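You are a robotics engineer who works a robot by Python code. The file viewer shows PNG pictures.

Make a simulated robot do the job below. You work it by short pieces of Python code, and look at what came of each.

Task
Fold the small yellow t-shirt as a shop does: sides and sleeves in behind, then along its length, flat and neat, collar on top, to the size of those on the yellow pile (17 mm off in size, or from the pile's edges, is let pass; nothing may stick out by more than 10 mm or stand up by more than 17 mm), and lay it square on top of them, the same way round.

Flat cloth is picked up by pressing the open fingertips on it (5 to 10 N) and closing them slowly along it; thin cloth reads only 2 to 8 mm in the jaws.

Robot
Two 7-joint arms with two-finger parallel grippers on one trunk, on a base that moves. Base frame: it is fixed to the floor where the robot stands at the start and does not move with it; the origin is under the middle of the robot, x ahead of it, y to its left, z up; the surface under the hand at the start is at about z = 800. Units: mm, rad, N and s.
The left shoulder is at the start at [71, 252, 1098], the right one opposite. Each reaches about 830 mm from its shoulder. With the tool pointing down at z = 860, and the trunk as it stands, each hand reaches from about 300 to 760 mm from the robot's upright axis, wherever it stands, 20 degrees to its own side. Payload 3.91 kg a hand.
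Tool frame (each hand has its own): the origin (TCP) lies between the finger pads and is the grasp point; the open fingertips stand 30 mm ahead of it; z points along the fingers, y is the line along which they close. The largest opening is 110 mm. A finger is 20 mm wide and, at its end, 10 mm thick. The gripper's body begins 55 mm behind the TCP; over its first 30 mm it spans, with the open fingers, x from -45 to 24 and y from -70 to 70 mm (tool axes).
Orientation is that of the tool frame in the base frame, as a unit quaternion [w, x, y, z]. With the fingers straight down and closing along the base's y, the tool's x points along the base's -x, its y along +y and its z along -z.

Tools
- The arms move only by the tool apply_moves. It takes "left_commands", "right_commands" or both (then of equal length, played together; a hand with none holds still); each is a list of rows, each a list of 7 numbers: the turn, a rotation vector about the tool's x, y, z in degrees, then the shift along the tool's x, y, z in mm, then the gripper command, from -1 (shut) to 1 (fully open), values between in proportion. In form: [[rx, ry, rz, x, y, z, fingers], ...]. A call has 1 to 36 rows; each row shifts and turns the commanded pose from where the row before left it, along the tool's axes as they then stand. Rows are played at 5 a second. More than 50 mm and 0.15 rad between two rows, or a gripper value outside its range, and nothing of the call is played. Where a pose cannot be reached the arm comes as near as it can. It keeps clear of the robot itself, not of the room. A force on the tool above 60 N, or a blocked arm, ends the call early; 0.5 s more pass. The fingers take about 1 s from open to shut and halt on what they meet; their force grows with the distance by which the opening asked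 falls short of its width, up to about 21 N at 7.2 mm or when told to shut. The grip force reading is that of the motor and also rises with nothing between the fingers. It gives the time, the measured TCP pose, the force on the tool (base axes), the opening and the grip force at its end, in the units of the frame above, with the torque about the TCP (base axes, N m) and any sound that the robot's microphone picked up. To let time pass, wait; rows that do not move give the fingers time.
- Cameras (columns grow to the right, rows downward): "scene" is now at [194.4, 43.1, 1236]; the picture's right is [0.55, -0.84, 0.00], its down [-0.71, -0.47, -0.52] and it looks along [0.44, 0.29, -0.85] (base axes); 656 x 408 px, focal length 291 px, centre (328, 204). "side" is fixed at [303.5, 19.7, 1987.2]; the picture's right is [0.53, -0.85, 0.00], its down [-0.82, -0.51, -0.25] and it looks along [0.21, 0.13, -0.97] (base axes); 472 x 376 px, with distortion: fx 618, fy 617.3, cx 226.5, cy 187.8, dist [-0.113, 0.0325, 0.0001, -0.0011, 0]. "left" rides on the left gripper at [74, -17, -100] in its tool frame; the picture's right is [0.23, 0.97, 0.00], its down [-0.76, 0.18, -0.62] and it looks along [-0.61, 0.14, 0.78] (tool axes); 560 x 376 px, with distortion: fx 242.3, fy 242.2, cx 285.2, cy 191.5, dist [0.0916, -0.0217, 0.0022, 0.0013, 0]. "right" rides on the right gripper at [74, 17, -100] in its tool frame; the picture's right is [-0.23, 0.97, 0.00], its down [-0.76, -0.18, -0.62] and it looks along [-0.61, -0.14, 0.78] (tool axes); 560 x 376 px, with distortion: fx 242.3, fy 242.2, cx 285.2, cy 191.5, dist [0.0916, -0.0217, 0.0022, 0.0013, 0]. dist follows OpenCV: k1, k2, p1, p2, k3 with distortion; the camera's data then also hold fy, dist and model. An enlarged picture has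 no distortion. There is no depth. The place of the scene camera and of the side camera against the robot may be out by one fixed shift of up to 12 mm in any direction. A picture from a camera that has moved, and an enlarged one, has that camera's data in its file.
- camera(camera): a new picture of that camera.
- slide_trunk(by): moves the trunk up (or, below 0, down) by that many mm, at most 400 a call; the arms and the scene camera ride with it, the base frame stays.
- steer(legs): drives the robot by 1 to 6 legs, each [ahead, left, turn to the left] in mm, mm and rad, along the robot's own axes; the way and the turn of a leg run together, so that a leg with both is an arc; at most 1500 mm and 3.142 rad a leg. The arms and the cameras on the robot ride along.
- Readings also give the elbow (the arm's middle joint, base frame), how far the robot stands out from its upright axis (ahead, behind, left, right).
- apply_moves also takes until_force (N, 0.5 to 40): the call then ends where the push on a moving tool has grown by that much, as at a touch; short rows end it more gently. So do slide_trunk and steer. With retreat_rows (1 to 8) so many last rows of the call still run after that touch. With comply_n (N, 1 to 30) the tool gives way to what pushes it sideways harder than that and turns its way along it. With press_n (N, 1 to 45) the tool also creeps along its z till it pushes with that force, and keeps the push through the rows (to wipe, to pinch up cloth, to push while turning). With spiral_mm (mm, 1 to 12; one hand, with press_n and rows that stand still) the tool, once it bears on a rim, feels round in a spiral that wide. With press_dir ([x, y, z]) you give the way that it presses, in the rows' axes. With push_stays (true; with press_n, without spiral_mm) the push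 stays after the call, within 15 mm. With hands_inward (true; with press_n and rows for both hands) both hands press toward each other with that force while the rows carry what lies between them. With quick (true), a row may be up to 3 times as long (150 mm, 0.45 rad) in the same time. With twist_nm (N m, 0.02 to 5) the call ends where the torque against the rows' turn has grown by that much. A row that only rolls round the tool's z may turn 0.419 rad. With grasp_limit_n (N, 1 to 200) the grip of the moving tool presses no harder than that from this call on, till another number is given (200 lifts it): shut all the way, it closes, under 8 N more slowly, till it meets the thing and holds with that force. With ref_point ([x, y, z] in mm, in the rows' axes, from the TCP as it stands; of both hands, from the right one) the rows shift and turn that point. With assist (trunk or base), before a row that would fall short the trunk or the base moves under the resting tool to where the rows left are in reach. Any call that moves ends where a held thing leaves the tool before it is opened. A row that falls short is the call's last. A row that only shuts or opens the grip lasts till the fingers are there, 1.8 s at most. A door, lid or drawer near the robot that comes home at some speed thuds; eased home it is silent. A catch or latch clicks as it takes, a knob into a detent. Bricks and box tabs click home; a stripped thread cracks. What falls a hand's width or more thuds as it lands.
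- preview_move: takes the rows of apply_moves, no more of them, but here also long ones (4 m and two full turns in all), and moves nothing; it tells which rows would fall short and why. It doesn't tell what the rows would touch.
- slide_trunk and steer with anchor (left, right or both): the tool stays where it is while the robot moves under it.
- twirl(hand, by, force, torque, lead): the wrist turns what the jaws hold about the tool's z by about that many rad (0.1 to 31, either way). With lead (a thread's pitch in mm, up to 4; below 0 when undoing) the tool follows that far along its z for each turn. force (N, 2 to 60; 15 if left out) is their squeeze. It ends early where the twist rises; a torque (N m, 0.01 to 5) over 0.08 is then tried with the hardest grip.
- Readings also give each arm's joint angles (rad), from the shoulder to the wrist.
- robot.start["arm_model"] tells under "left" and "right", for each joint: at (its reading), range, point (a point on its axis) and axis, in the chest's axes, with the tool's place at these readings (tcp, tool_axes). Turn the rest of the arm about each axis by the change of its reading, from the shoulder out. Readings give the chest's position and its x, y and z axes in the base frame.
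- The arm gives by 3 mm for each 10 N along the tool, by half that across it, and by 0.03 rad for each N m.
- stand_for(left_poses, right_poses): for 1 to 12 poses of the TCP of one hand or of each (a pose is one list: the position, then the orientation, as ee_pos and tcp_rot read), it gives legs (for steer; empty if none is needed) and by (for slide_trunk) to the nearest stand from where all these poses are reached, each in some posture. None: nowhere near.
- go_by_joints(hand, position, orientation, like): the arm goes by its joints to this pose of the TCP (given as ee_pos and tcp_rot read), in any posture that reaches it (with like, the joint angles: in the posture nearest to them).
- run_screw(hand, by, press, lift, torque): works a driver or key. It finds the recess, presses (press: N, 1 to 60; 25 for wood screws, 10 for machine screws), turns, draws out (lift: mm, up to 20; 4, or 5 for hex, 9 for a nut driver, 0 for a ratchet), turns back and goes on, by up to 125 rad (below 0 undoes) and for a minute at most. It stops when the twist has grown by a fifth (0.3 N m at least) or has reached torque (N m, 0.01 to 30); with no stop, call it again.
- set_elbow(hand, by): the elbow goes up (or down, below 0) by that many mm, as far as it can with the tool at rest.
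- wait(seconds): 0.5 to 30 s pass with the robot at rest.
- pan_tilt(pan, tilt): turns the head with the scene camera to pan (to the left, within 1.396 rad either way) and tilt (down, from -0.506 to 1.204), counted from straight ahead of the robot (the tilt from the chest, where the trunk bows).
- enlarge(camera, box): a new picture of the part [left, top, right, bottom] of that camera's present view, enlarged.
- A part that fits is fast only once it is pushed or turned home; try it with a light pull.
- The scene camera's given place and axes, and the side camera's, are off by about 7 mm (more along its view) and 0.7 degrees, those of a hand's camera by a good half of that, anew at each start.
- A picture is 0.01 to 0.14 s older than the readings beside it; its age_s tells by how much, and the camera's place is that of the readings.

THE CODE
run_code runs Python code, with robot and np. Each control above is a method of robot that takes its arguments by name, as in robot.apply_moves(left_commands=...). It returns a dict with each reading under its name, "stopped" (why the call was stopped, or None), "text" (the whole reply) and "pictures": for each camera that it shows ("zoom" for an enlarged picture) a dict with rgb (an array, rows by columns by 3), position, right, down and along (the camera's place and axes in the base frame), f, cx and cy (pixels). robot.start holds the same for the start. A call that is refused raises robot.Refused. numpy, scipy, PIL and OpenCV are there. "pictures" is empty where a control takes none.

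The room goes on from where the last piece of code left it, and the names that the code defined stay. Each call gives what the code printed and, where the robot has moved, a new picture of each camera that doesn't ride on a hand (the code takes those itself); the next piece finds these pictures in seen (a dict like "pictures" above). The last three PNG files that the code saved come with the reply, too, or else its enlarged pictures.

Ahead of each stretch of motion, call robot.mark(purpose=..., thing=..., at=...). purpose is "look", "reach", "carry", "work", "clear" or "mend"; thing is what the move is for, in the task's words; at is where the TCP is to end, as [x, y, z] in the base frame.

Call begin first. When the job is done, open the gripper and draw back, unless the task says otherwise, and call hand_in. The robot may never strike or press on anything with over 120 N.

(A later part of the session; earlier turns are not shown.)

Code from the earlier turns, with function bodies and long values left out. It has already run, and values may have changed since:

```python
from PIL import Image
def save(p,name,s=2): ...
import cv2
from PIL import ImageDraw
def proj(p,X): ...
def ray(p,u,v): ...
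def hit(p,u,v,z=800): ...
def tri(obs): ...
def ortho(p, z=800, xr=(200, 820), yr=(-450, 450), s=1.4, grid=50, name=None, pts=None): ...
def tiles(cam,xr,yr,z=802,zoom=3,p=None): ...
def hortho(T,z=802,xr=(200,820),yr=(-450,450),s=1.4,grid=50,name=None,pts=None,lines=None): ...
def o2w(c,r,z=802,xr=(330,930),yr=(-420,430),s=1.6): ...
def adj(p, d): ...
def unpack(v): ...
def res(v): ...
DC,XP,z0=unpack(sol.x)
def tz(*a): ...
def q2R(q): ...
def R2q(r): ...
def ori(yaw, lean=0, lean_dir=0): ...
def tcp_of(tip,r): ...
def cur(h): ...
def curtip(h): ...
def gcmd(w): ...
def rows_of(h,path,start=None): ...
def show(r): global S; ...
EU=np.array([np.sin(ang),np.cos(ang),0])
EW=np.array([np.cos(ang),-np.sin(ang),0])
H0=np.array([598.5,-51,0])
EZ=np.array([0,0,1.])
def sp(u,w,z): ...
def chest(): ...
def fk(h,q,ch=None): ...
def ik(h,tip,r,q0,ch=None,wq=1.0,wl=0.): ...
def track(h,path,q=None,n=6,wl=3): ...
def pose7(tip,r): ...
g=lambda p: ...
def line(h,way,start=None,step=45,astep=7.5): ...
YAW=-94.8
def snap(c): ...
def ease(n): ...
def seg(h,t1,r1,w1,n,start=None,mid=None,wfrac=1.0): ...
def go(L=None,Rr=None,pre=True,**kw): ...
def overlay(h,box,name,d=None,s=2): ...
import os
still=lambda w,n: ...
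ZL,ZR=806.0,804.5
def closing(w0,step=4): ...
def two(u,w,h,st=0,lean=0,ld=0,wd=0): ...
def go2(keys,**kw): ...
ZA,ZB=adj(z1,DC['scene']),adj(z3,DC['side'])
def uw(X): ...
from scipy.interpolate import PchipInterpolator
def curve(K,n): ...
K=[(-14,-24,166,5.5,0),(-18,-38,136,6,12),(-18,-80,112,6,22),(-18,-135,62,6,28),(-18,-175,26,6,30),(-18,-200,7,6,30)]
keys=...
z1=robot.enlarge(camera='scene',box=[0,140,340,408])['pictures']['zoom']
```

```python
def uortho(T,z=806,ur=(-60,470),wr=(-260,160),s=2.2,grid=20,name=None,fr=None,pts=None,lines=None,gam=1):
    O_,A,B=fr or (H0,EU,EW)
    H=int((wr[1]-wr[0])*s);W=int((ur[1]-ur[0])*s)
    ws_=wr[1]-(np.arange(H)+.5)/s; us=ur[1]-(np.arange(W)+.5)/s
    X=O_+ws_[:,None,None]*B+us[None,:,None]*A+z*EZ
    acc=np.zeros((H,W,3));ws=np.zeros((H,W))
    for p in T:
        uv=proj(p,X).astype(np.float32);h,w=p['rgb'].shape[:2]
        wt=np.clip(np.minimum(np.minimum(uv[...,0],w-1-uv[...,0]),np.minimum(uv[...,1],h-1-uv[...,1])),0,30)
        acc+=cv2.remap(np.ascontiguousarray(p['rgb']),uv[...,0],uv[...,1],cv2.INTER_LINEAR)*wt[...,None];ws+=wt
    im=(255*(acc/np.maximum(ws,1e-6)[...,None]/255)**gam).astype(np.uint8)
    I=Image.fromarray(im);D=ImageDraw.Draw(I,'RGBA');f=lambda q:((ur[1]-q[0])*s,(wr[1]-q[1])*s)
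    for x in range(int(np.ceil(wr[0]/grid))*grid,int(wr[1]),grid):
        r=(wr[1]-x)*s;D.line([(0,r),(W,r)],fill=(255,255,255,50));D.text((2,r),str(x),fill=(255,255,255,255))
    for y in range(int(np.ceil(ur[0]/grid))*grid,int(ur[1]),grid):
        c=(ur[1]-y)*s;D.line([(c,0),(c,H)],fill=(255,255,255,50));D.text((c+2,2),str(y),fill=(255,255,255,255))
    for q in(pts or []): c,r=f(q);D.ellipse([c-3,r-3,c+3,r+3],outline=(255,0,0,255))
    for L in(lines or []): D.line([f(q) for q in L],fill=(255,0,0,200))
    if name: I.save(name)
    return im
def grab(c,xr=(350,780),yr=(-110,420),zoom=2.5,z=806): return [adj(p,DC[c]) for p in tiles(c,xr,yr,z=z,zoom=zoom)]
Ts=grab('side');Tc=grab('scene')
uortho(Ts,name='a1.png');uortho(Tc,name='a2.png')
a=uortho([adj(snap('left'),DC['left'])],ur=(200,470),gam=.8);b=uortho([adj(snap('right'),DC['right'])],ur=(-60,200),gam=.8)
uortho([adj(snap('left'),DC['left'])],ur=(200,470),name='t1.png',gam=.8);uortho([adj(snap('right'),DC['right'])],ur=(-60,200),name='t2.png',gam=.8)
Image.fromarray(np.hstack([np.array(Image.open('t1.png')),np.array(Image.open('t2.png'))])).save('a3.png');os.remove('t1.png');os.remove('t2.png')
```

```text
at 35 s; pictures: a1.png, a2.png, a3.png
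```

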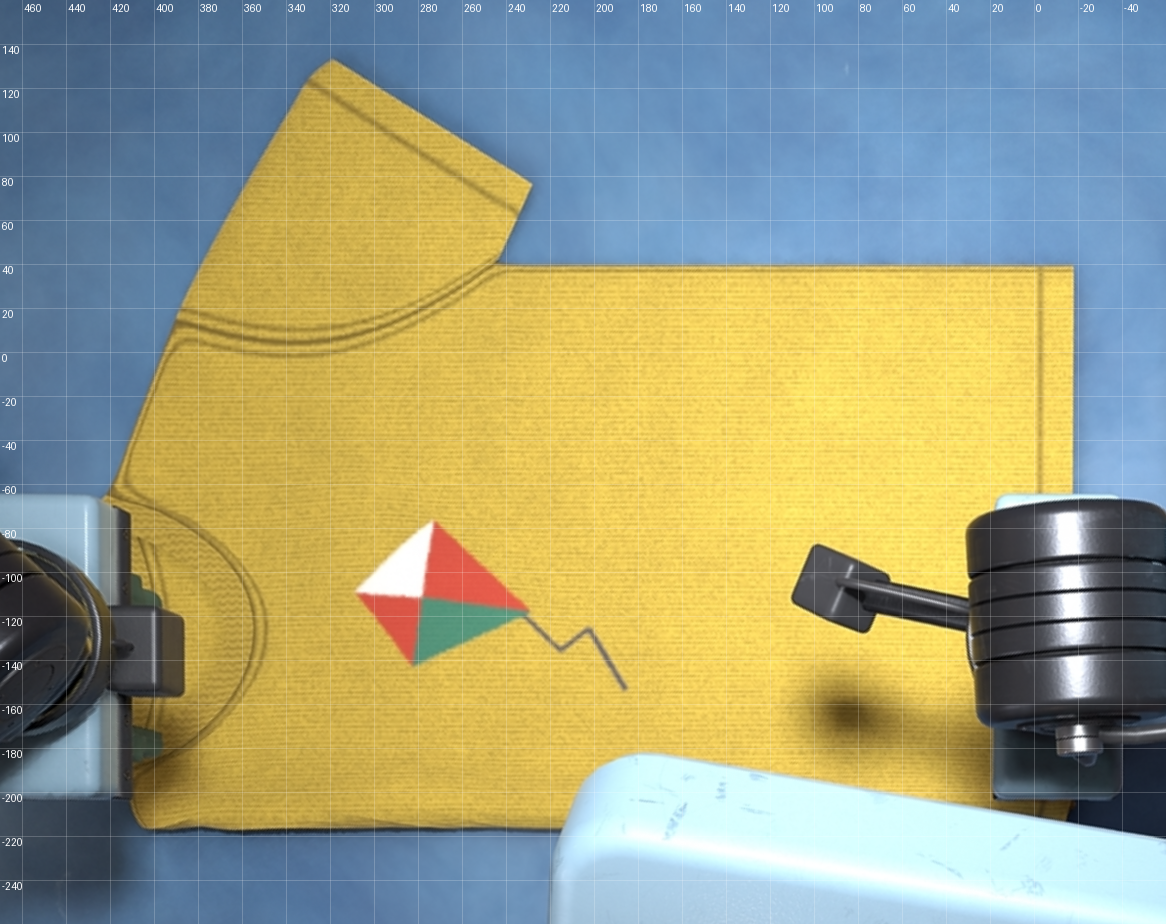

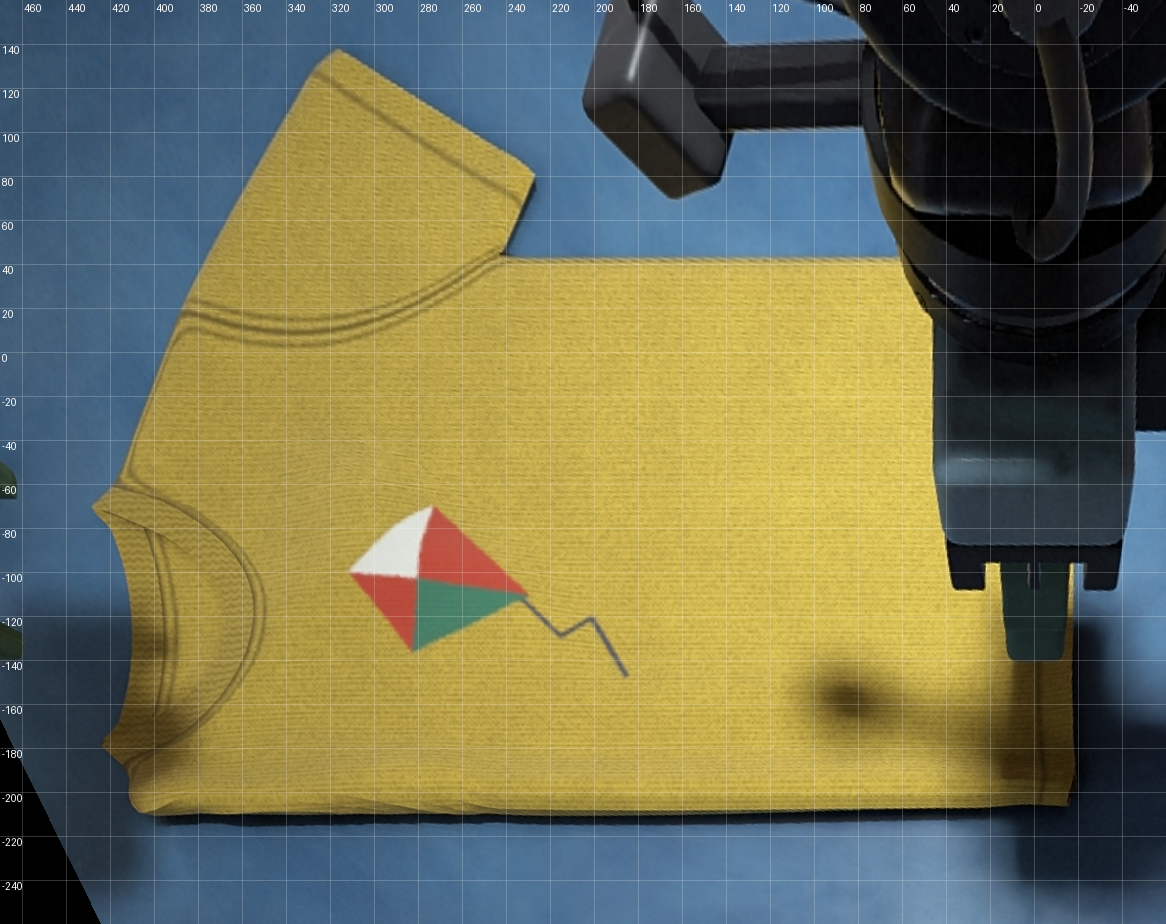

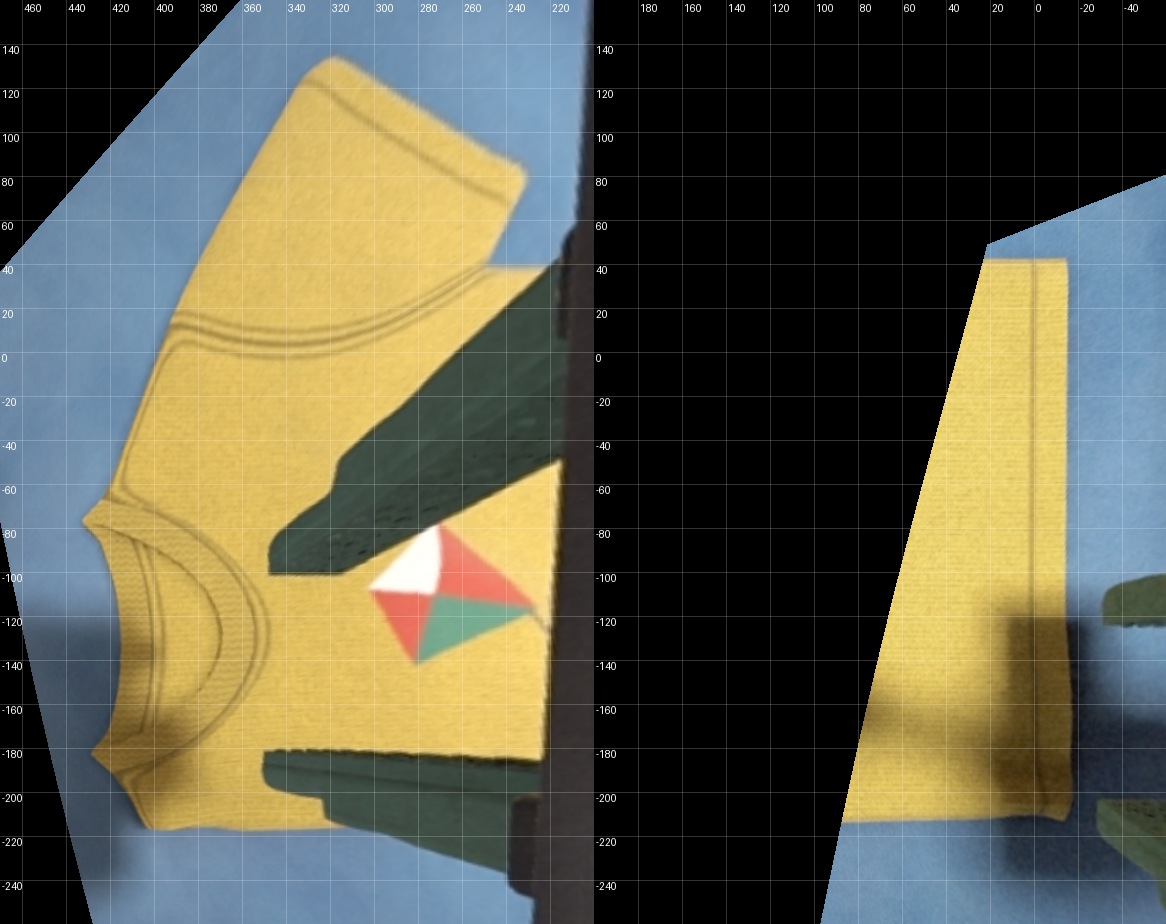

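```python
UL,UR,DWR=379,4.5,3.0
def two(u,w,h,st=0,lean=0,ld=0,wd=0):
    r=ori(YAW,lean,ld)
    return (sp(UL+u+st/2,w,ZL+h),r,wd),(sp(UR+u-st/2,w+DWR,ZR+h),r,wd)
WG=-33
a,b=two(0,WG,7,wd=46)
robot.mark(purpose='reach',thing='the yellow t-shirt, both ends of its far fold line',at=tcp_of(a[0]-7*EZ,a[1]).tolist())
L=seg('left',*a,10,mid=two(0,WG,85)[0][0]);Rr=seg('right',*b,10,mid=two(0,WG,85)[1][0])
r=go(L,Rr)
robot.mark(purpose='work',thing='the yellow t-shirt, pinching its far fold line',at=tcp_of(a[0]-7*EZ,a[1]).tolist())
r=show(robot.apply_moves(left_commands=still(46,7),right_commands=still(46,7),press_n=7))
save(snap('left'),'l.png');save(snap('right'),'r.png')
```

```text
t 37.5 stopped None
left tip [597.  329.7 813. ] F [0.2, -0.1, 0.4] w 46.2 gf 0.1 q [2.082, 0.791, -1.758, 1.365, 1.606, -1.375, -1.086] elbow [325.9, 468.0, 1090.2]
right tip [570.2 -43.6 811.5] F [-0.1, -0.2, 0.1] w 45.9 gf 0.0 q [2.032, 0.23, -1.686, 1.307, -1.592, 1.428, -0.41] elbow [401.0, -299.2, 1074.8]
t 39.0 stopped None
left tip [597.1 330.1 806.2] F [0.0, 0.9, 6.9] w 46.2 gf 0.2 q [2.068, 0.789, -1.756, 1.356, 1.597, -1.361, -1.089] elbow [327.0, 466.9, 1087.2]
right tip [570.3 -43.4 804.5] F [-0.8, -1.2, 7.8] w 45.9 gf 0.2 q [2.019, 0.229, -1.691, 1.304, -1.606, 1.412, -0.408] elbow [401.2, -298.1, 1070.9]
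at 39 s; pictures: scene, side, l.png, r.png
```

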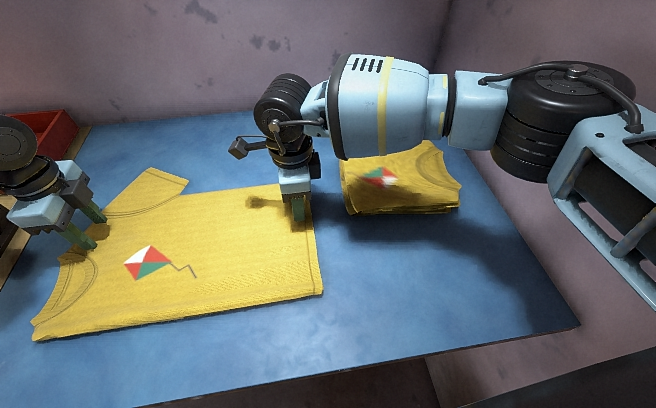

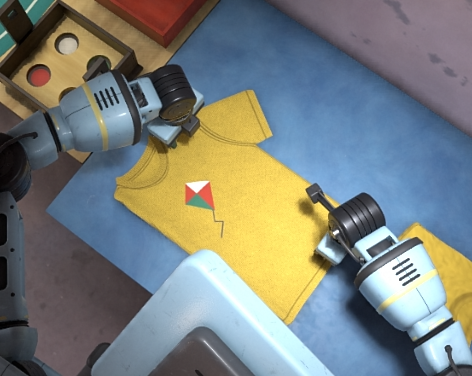

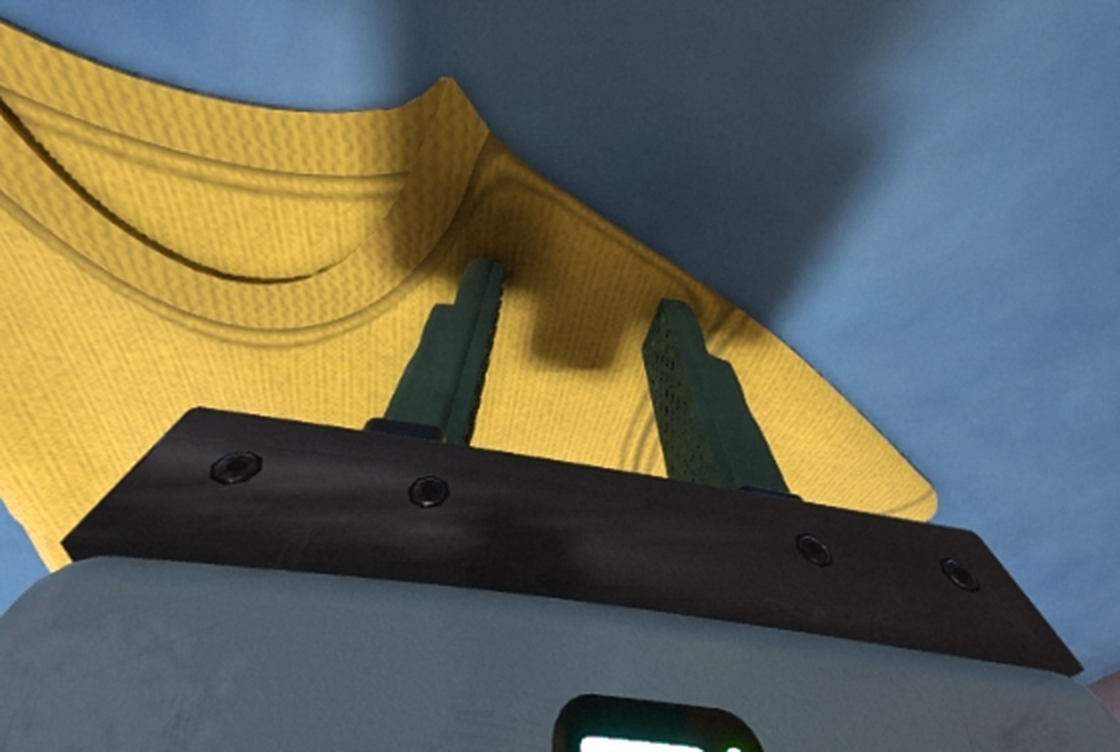

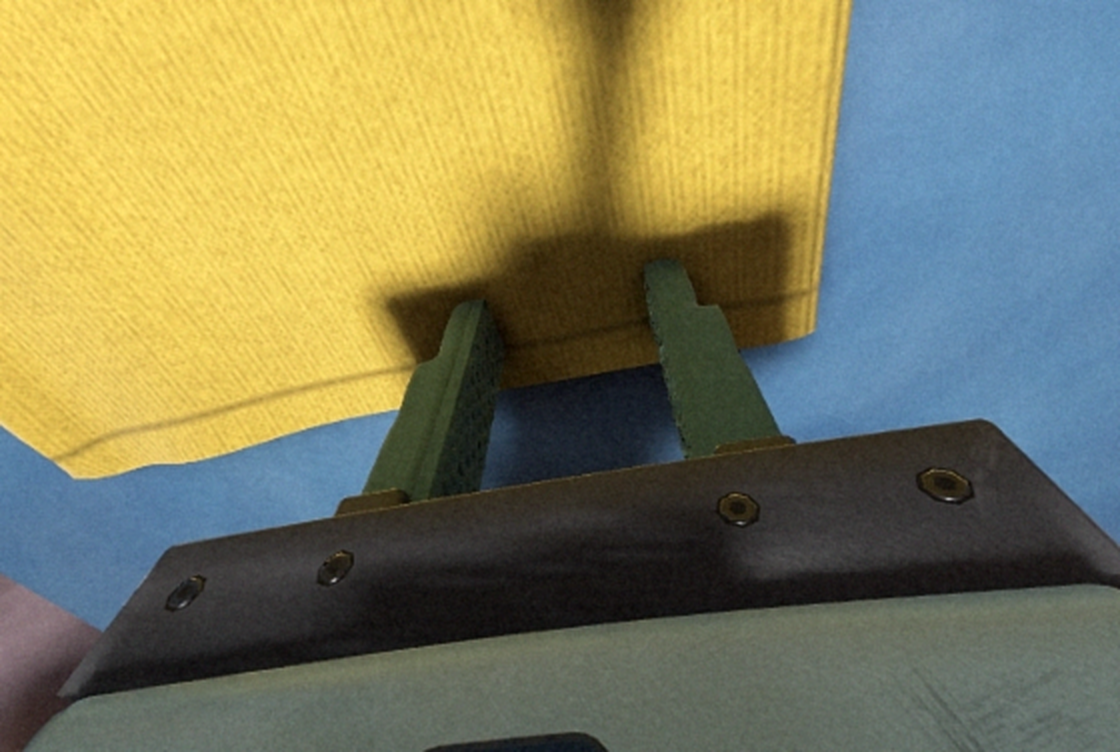

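```python
r=show(robot.apply_moves(left_commands=closing(46),right_commands=closing(46),press_n=7))
Ts=grab('side');uortho(Ts,name='a1.png')
save(snap('right'),'r.png')
z1=robot.enlarge(camera='scene',box=[0,140,340,408])['pictures']['zoom'];save(z1,'z1.png',2)
```

```text
t 47.8 stopped None
left tip [597.8 329.2 806.4] F [0.0, 1.1, 7.3] w 5.1 gf 6.2 q [2.065, 0.784, -1.752, 1.346, 1.6, -1.368, -1.091] elbow [328.1, 466.1, 1085.9]
right tip [569.7 -42.7 804.7] F [-0.3, 0.7, 7.1] w 5.4 gf 4.7 q [2.019, 0.229, -1.691, 1.309, -1.609, 1.412, -0.403] elbow [401.2, -298.1, 1070.9]
at 48 s; pictures: scene, side, a1.png, r.png, z1.png
```

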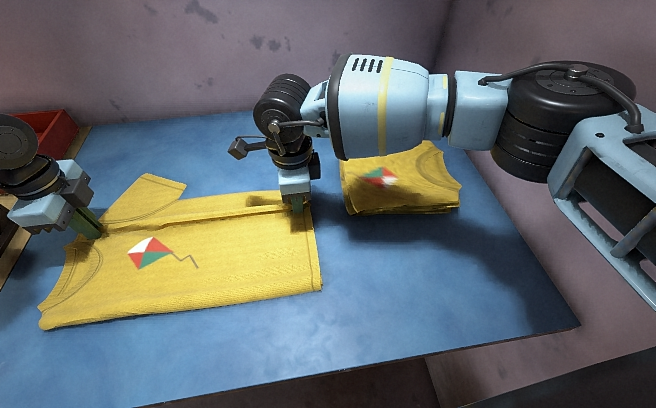

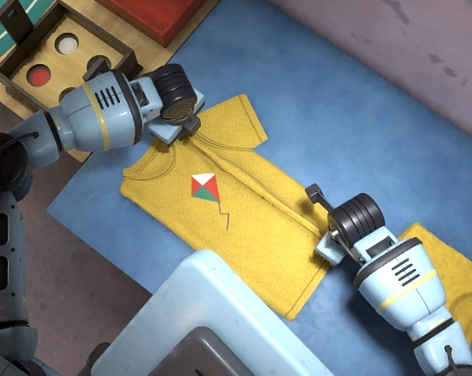

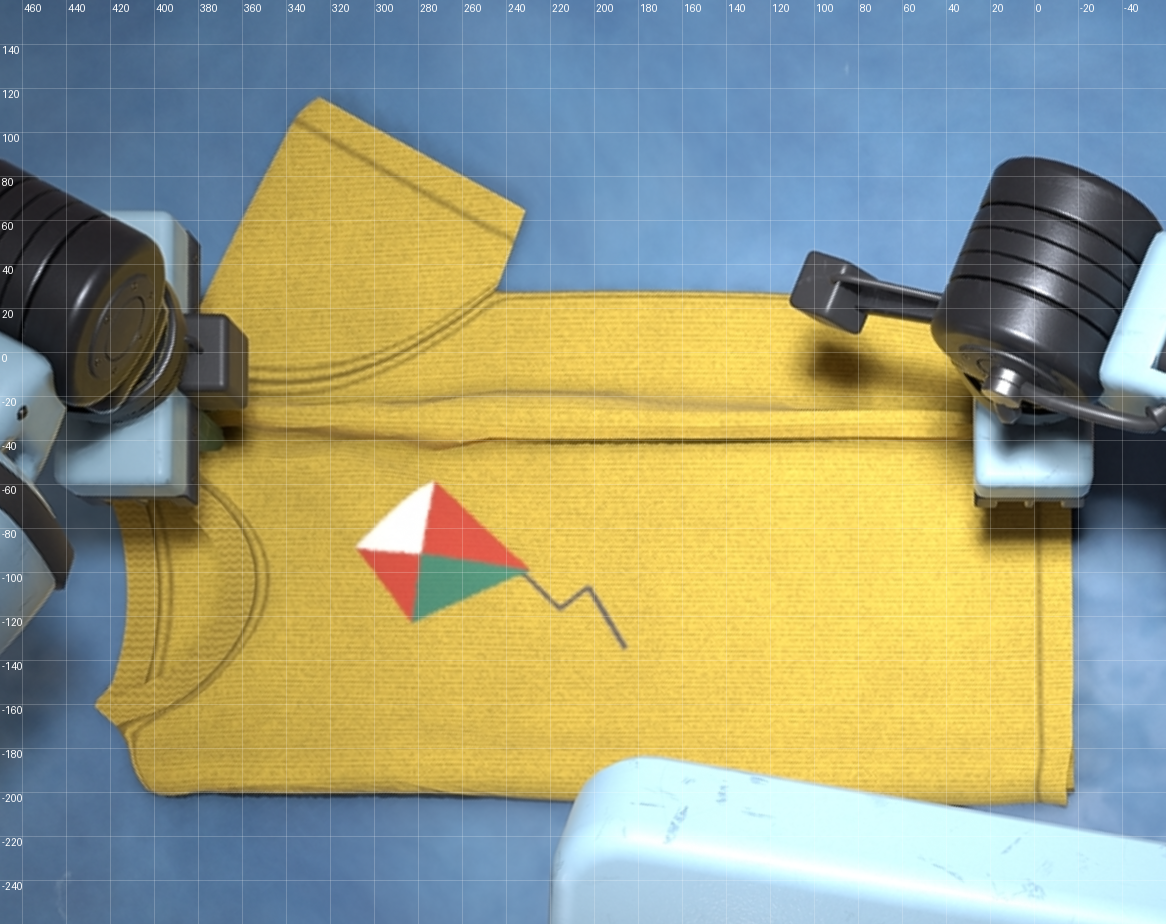

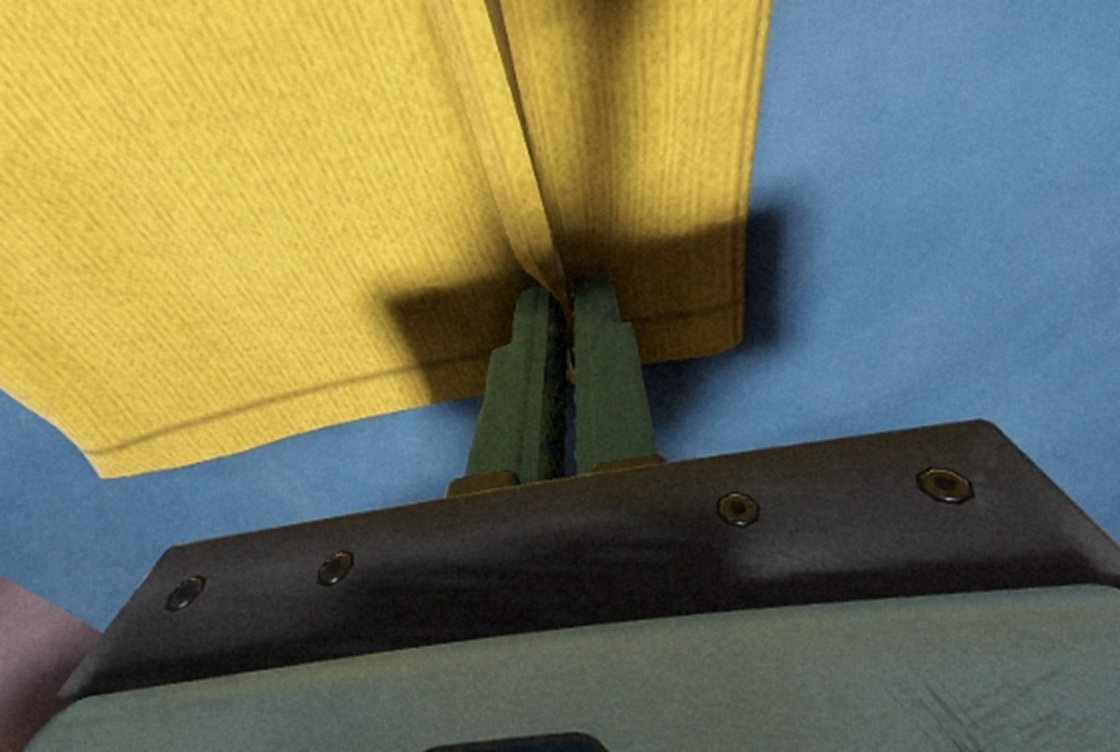

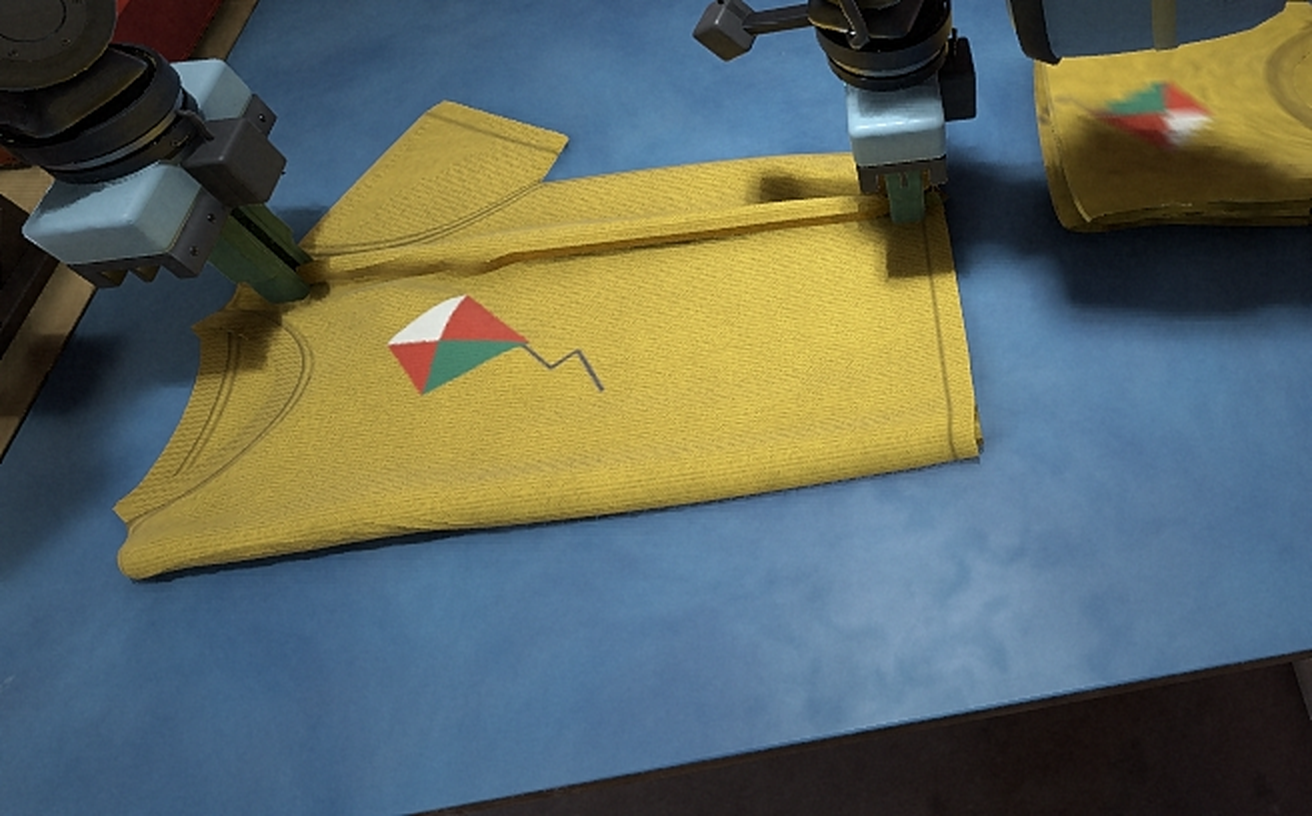

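```python
K=[(0,WG,3,0,0),(0,-45,25,4,1),(0,-78,63,5.5,5),(0,-128,113,6,10),(0,-168,144,6,14),(0,-203,157,6,16)]
keys=[(*k,-4.8) for k in curve(K,18)]
robot.mark(purpose='work',thing='the yellow t-shirt, lifting its far side to fold it in behind',at=tcp_of(*two(*keys[-1])[0][:2]).tolist())
r=go2(keys)
save(snap('left'),'l.png');save(snap('right'),'r.png')
z1=robot.enlarge(camera='scene',box=[0,140,340,408])['pictures']['zoom'];save(z1,'z1.png',2)
```

```text
t 51.8 stopped None
left tip [426.9 346.4 958.9] F [0.1, -1.0, 0.1] w 4.6 gf 5.0 q [2.327, 1.089, -1.653, 1.859, 1.894, -1.873, -0.841] elbow [246.9, 533.0, 1138.9]
right tip [400.1 -32.2 958.8] F [0.1, 1.1, 0.6] w 4.6 gf 2.8 q [2.19, 0.344, -1.477, 1.773, -1.168, 1.688, -0.007] elbow [393.1, -336.1, 1134.1]
at 53 s; pictures: scene, side, l.png, r.png, z1.png
```

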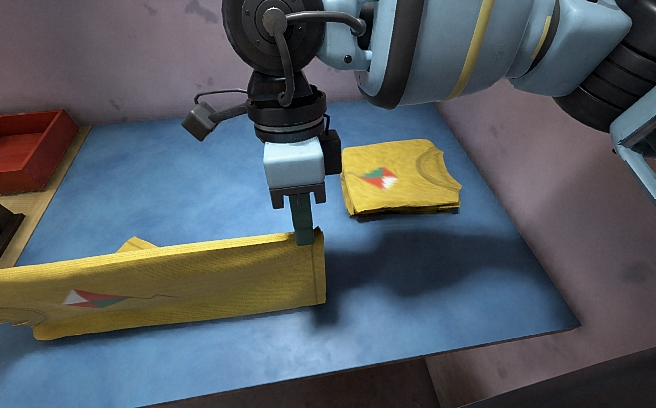

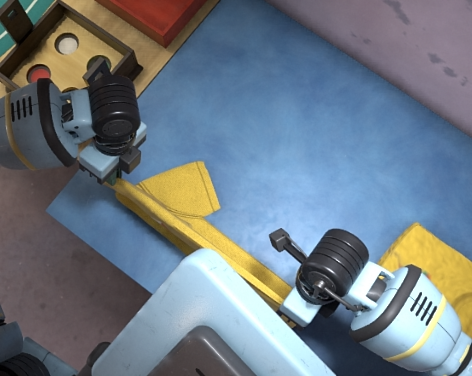

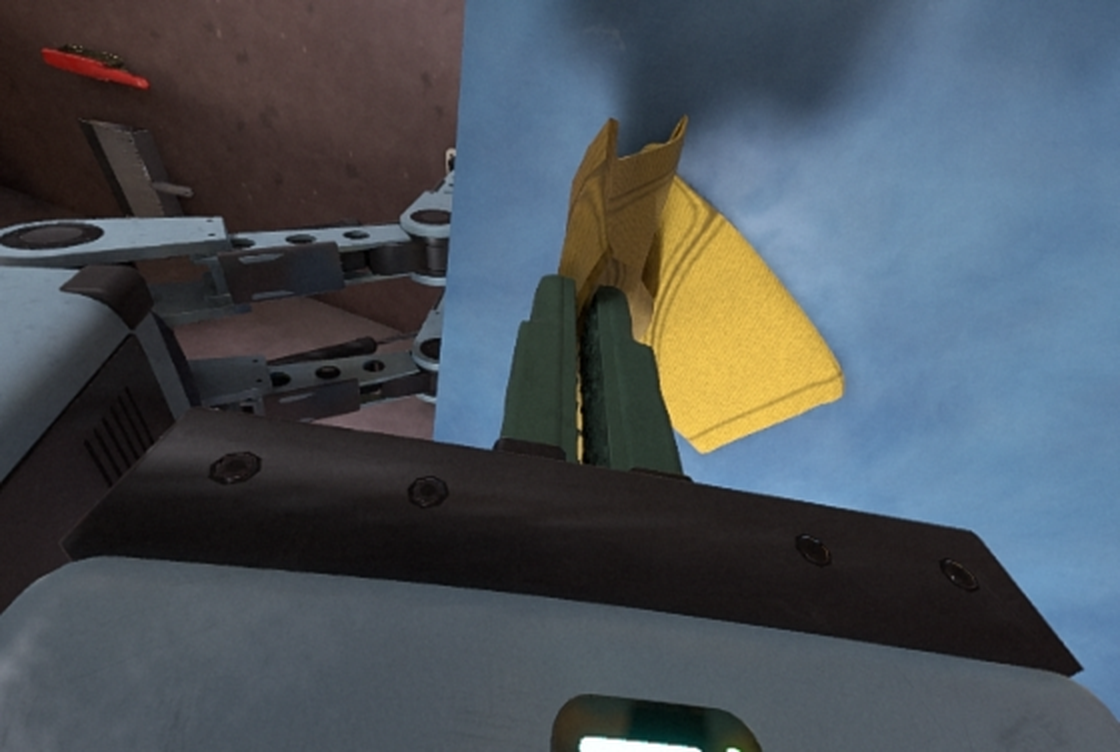

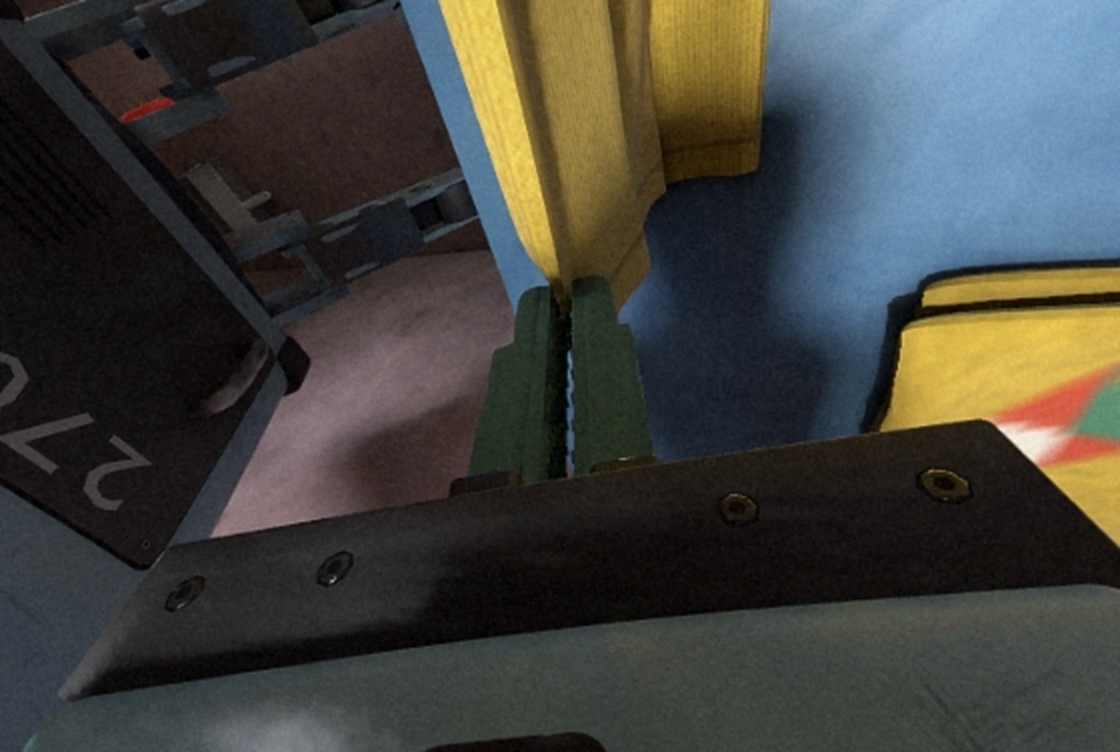

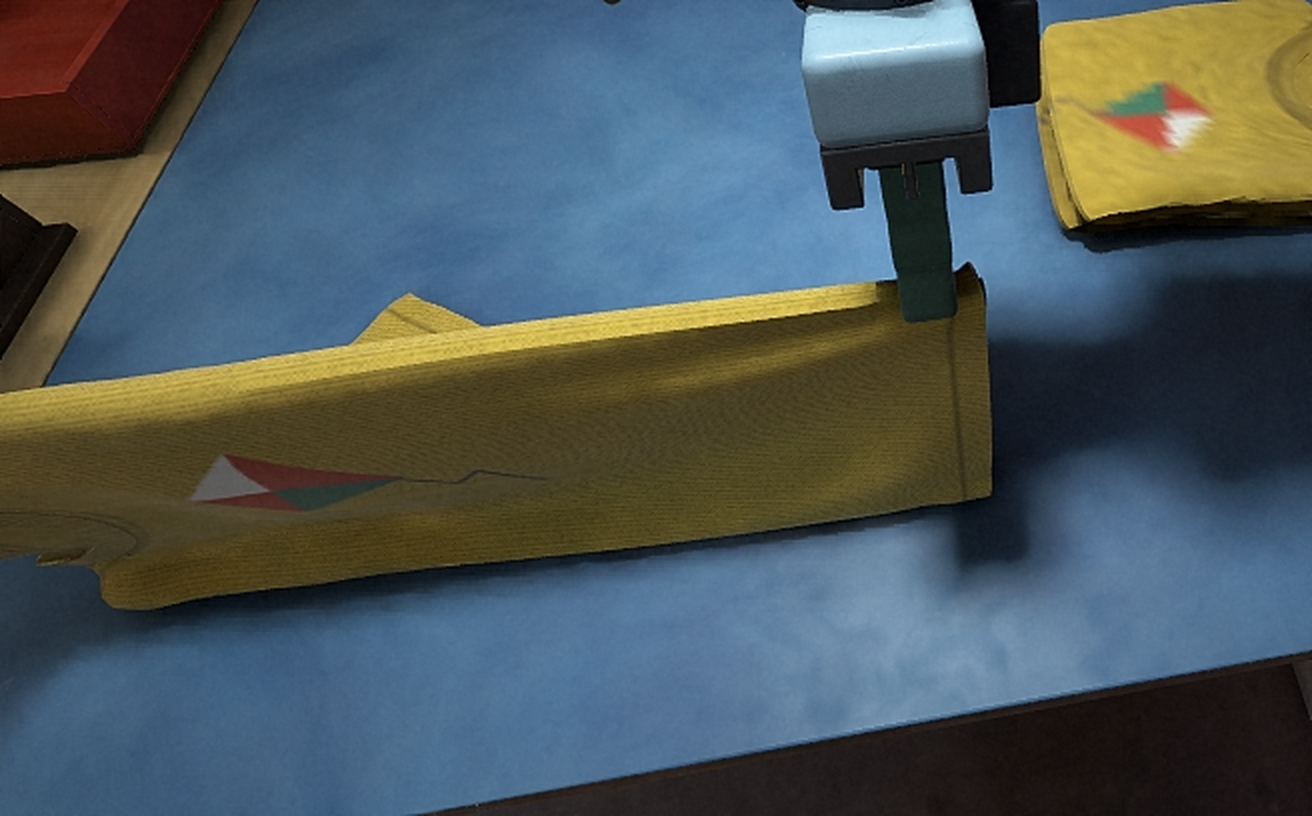

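```python
Ts=grab('side',xr=(330,620));uortho(Ts,z=804,wr=(-260,0),name='a1.png',gam=.8)
zl=robot.enlarge(camera='left',box=[250,45,430,235])['pictures']['zoom'];save(g(zl),'l.png',2)
zr=robot.enlarge(camera='right',box=[230,0,410,170])['pictures']['zoom'];save(g(zr),'r.png',2)
```

```text
at 53 s; pictures: a1.png, l.png, r.png
```

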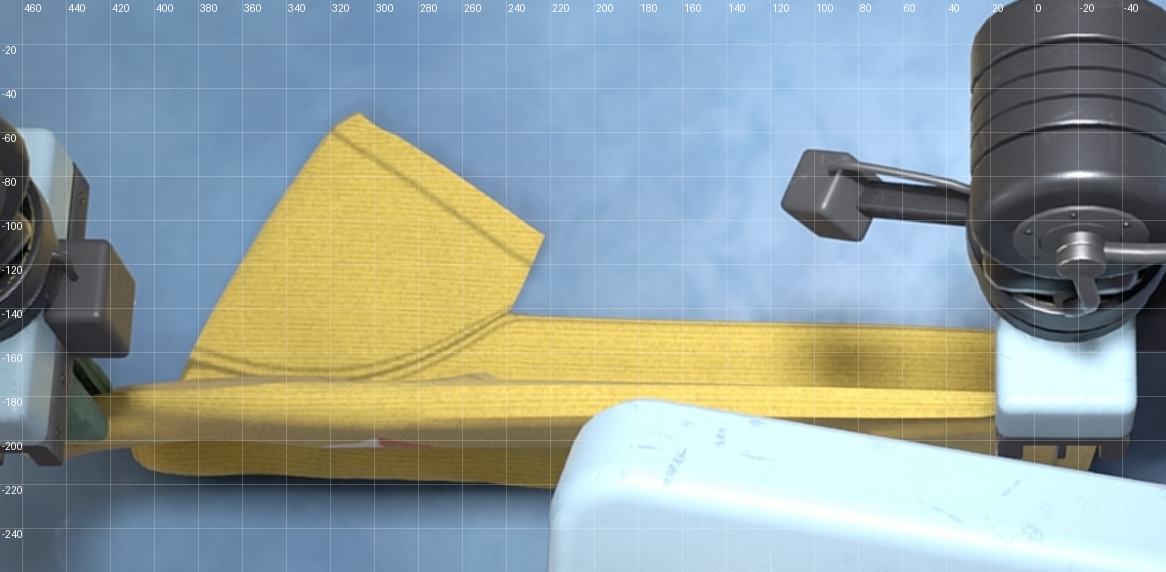

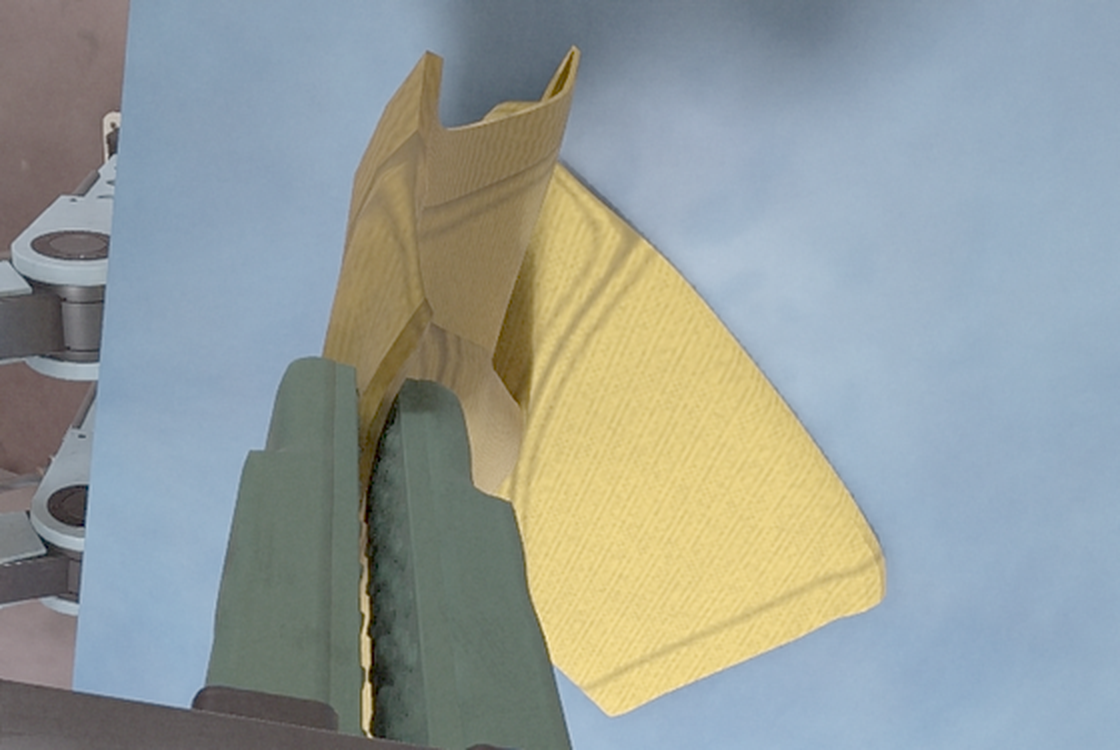

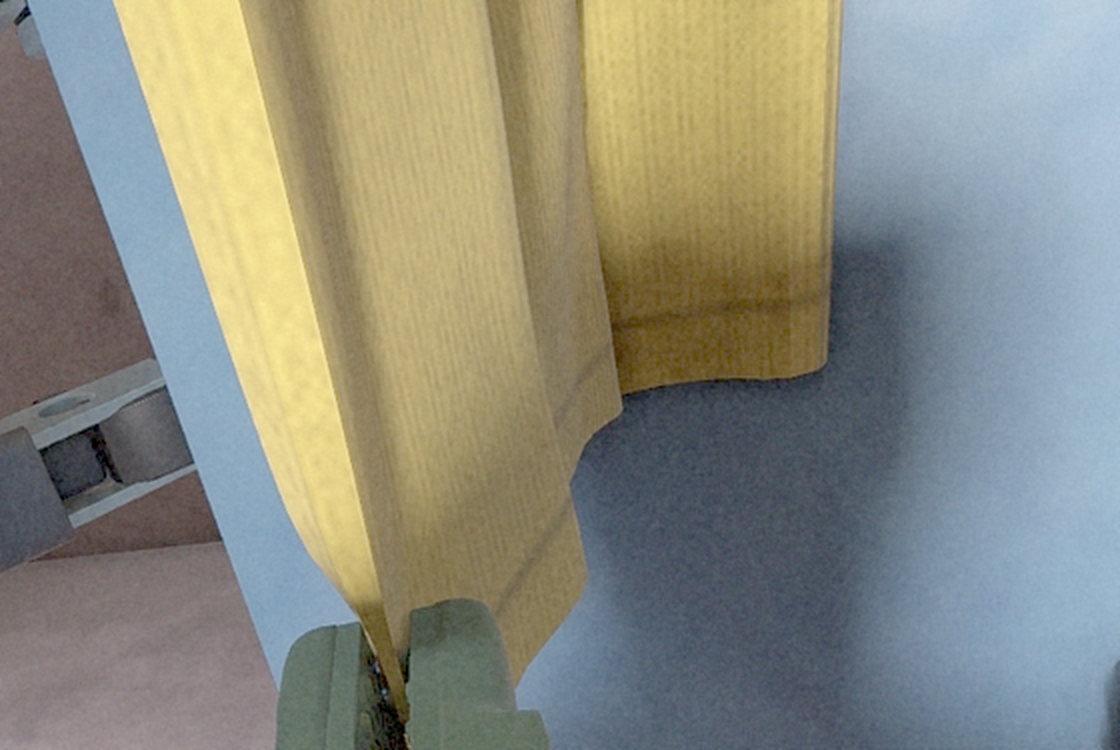

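```python
def two(u,w,h,st=0,lean=0,dr=0,ld=0,wd=0):
    r=ori(YAW,lean,ld)
    return (sp(UL+u+st/2,w,ZL+h),r,wd),(sp(UR+u-st/2,w+DWR+dr,ZR+h),r,wd)
K=[(0,-203,153,6,16,0),(0,-197,144,6,17,-2),(0,-166,134,6,18,-7),(0,-135,102,6,19,-9.5),(0,-85,48,6,20,-9.5),(0,-62,22,6,20,-9.5),(0,-49,7,6,20,-9.5)]
keys=[(*k,-4.8) for k in curve(K,21)]
robot.mark(purpose='work',thing='the yellow t-shirt, laying its far side and sleeve in behind',at=tcp_of(*two(*keys[-1])[0][:2]).tolist())
r=go2(keys)
Ts=grab('side',xr=(330,650));uortho(Ts,z=808,wr=(-260,20),name='a1.png',gam=.8)
save(snap('left'),'l.png')
z1=robot.enlarge(camera='scene',box=[0,140,340,408])['pictures']['zoom'];save(z1,'z1.png',2)
```

```text
t 57.6 stopped None
left tip [582.1 333.6 813.6] F [-0.6, -0.7, 0.7] w 4.6 gf 5.2 q [2.039, 0.574, -1.751, 0.948, 1.756, -1.716, -1.292] elbow [366.0, 408.0, 1077.0]
right tip [544.  -44.6 810.8] F [-0.3, 1.3, 0.4] w 4.6 gf 3.1 q [1.97, 0.131, -1.62, 1.004, -1.353, 1.658, -0.616] elbow [402.0, -266.0, 1056.1]
at 58 s; pictures: scene, side, a1.png, l.png, z1.png
```

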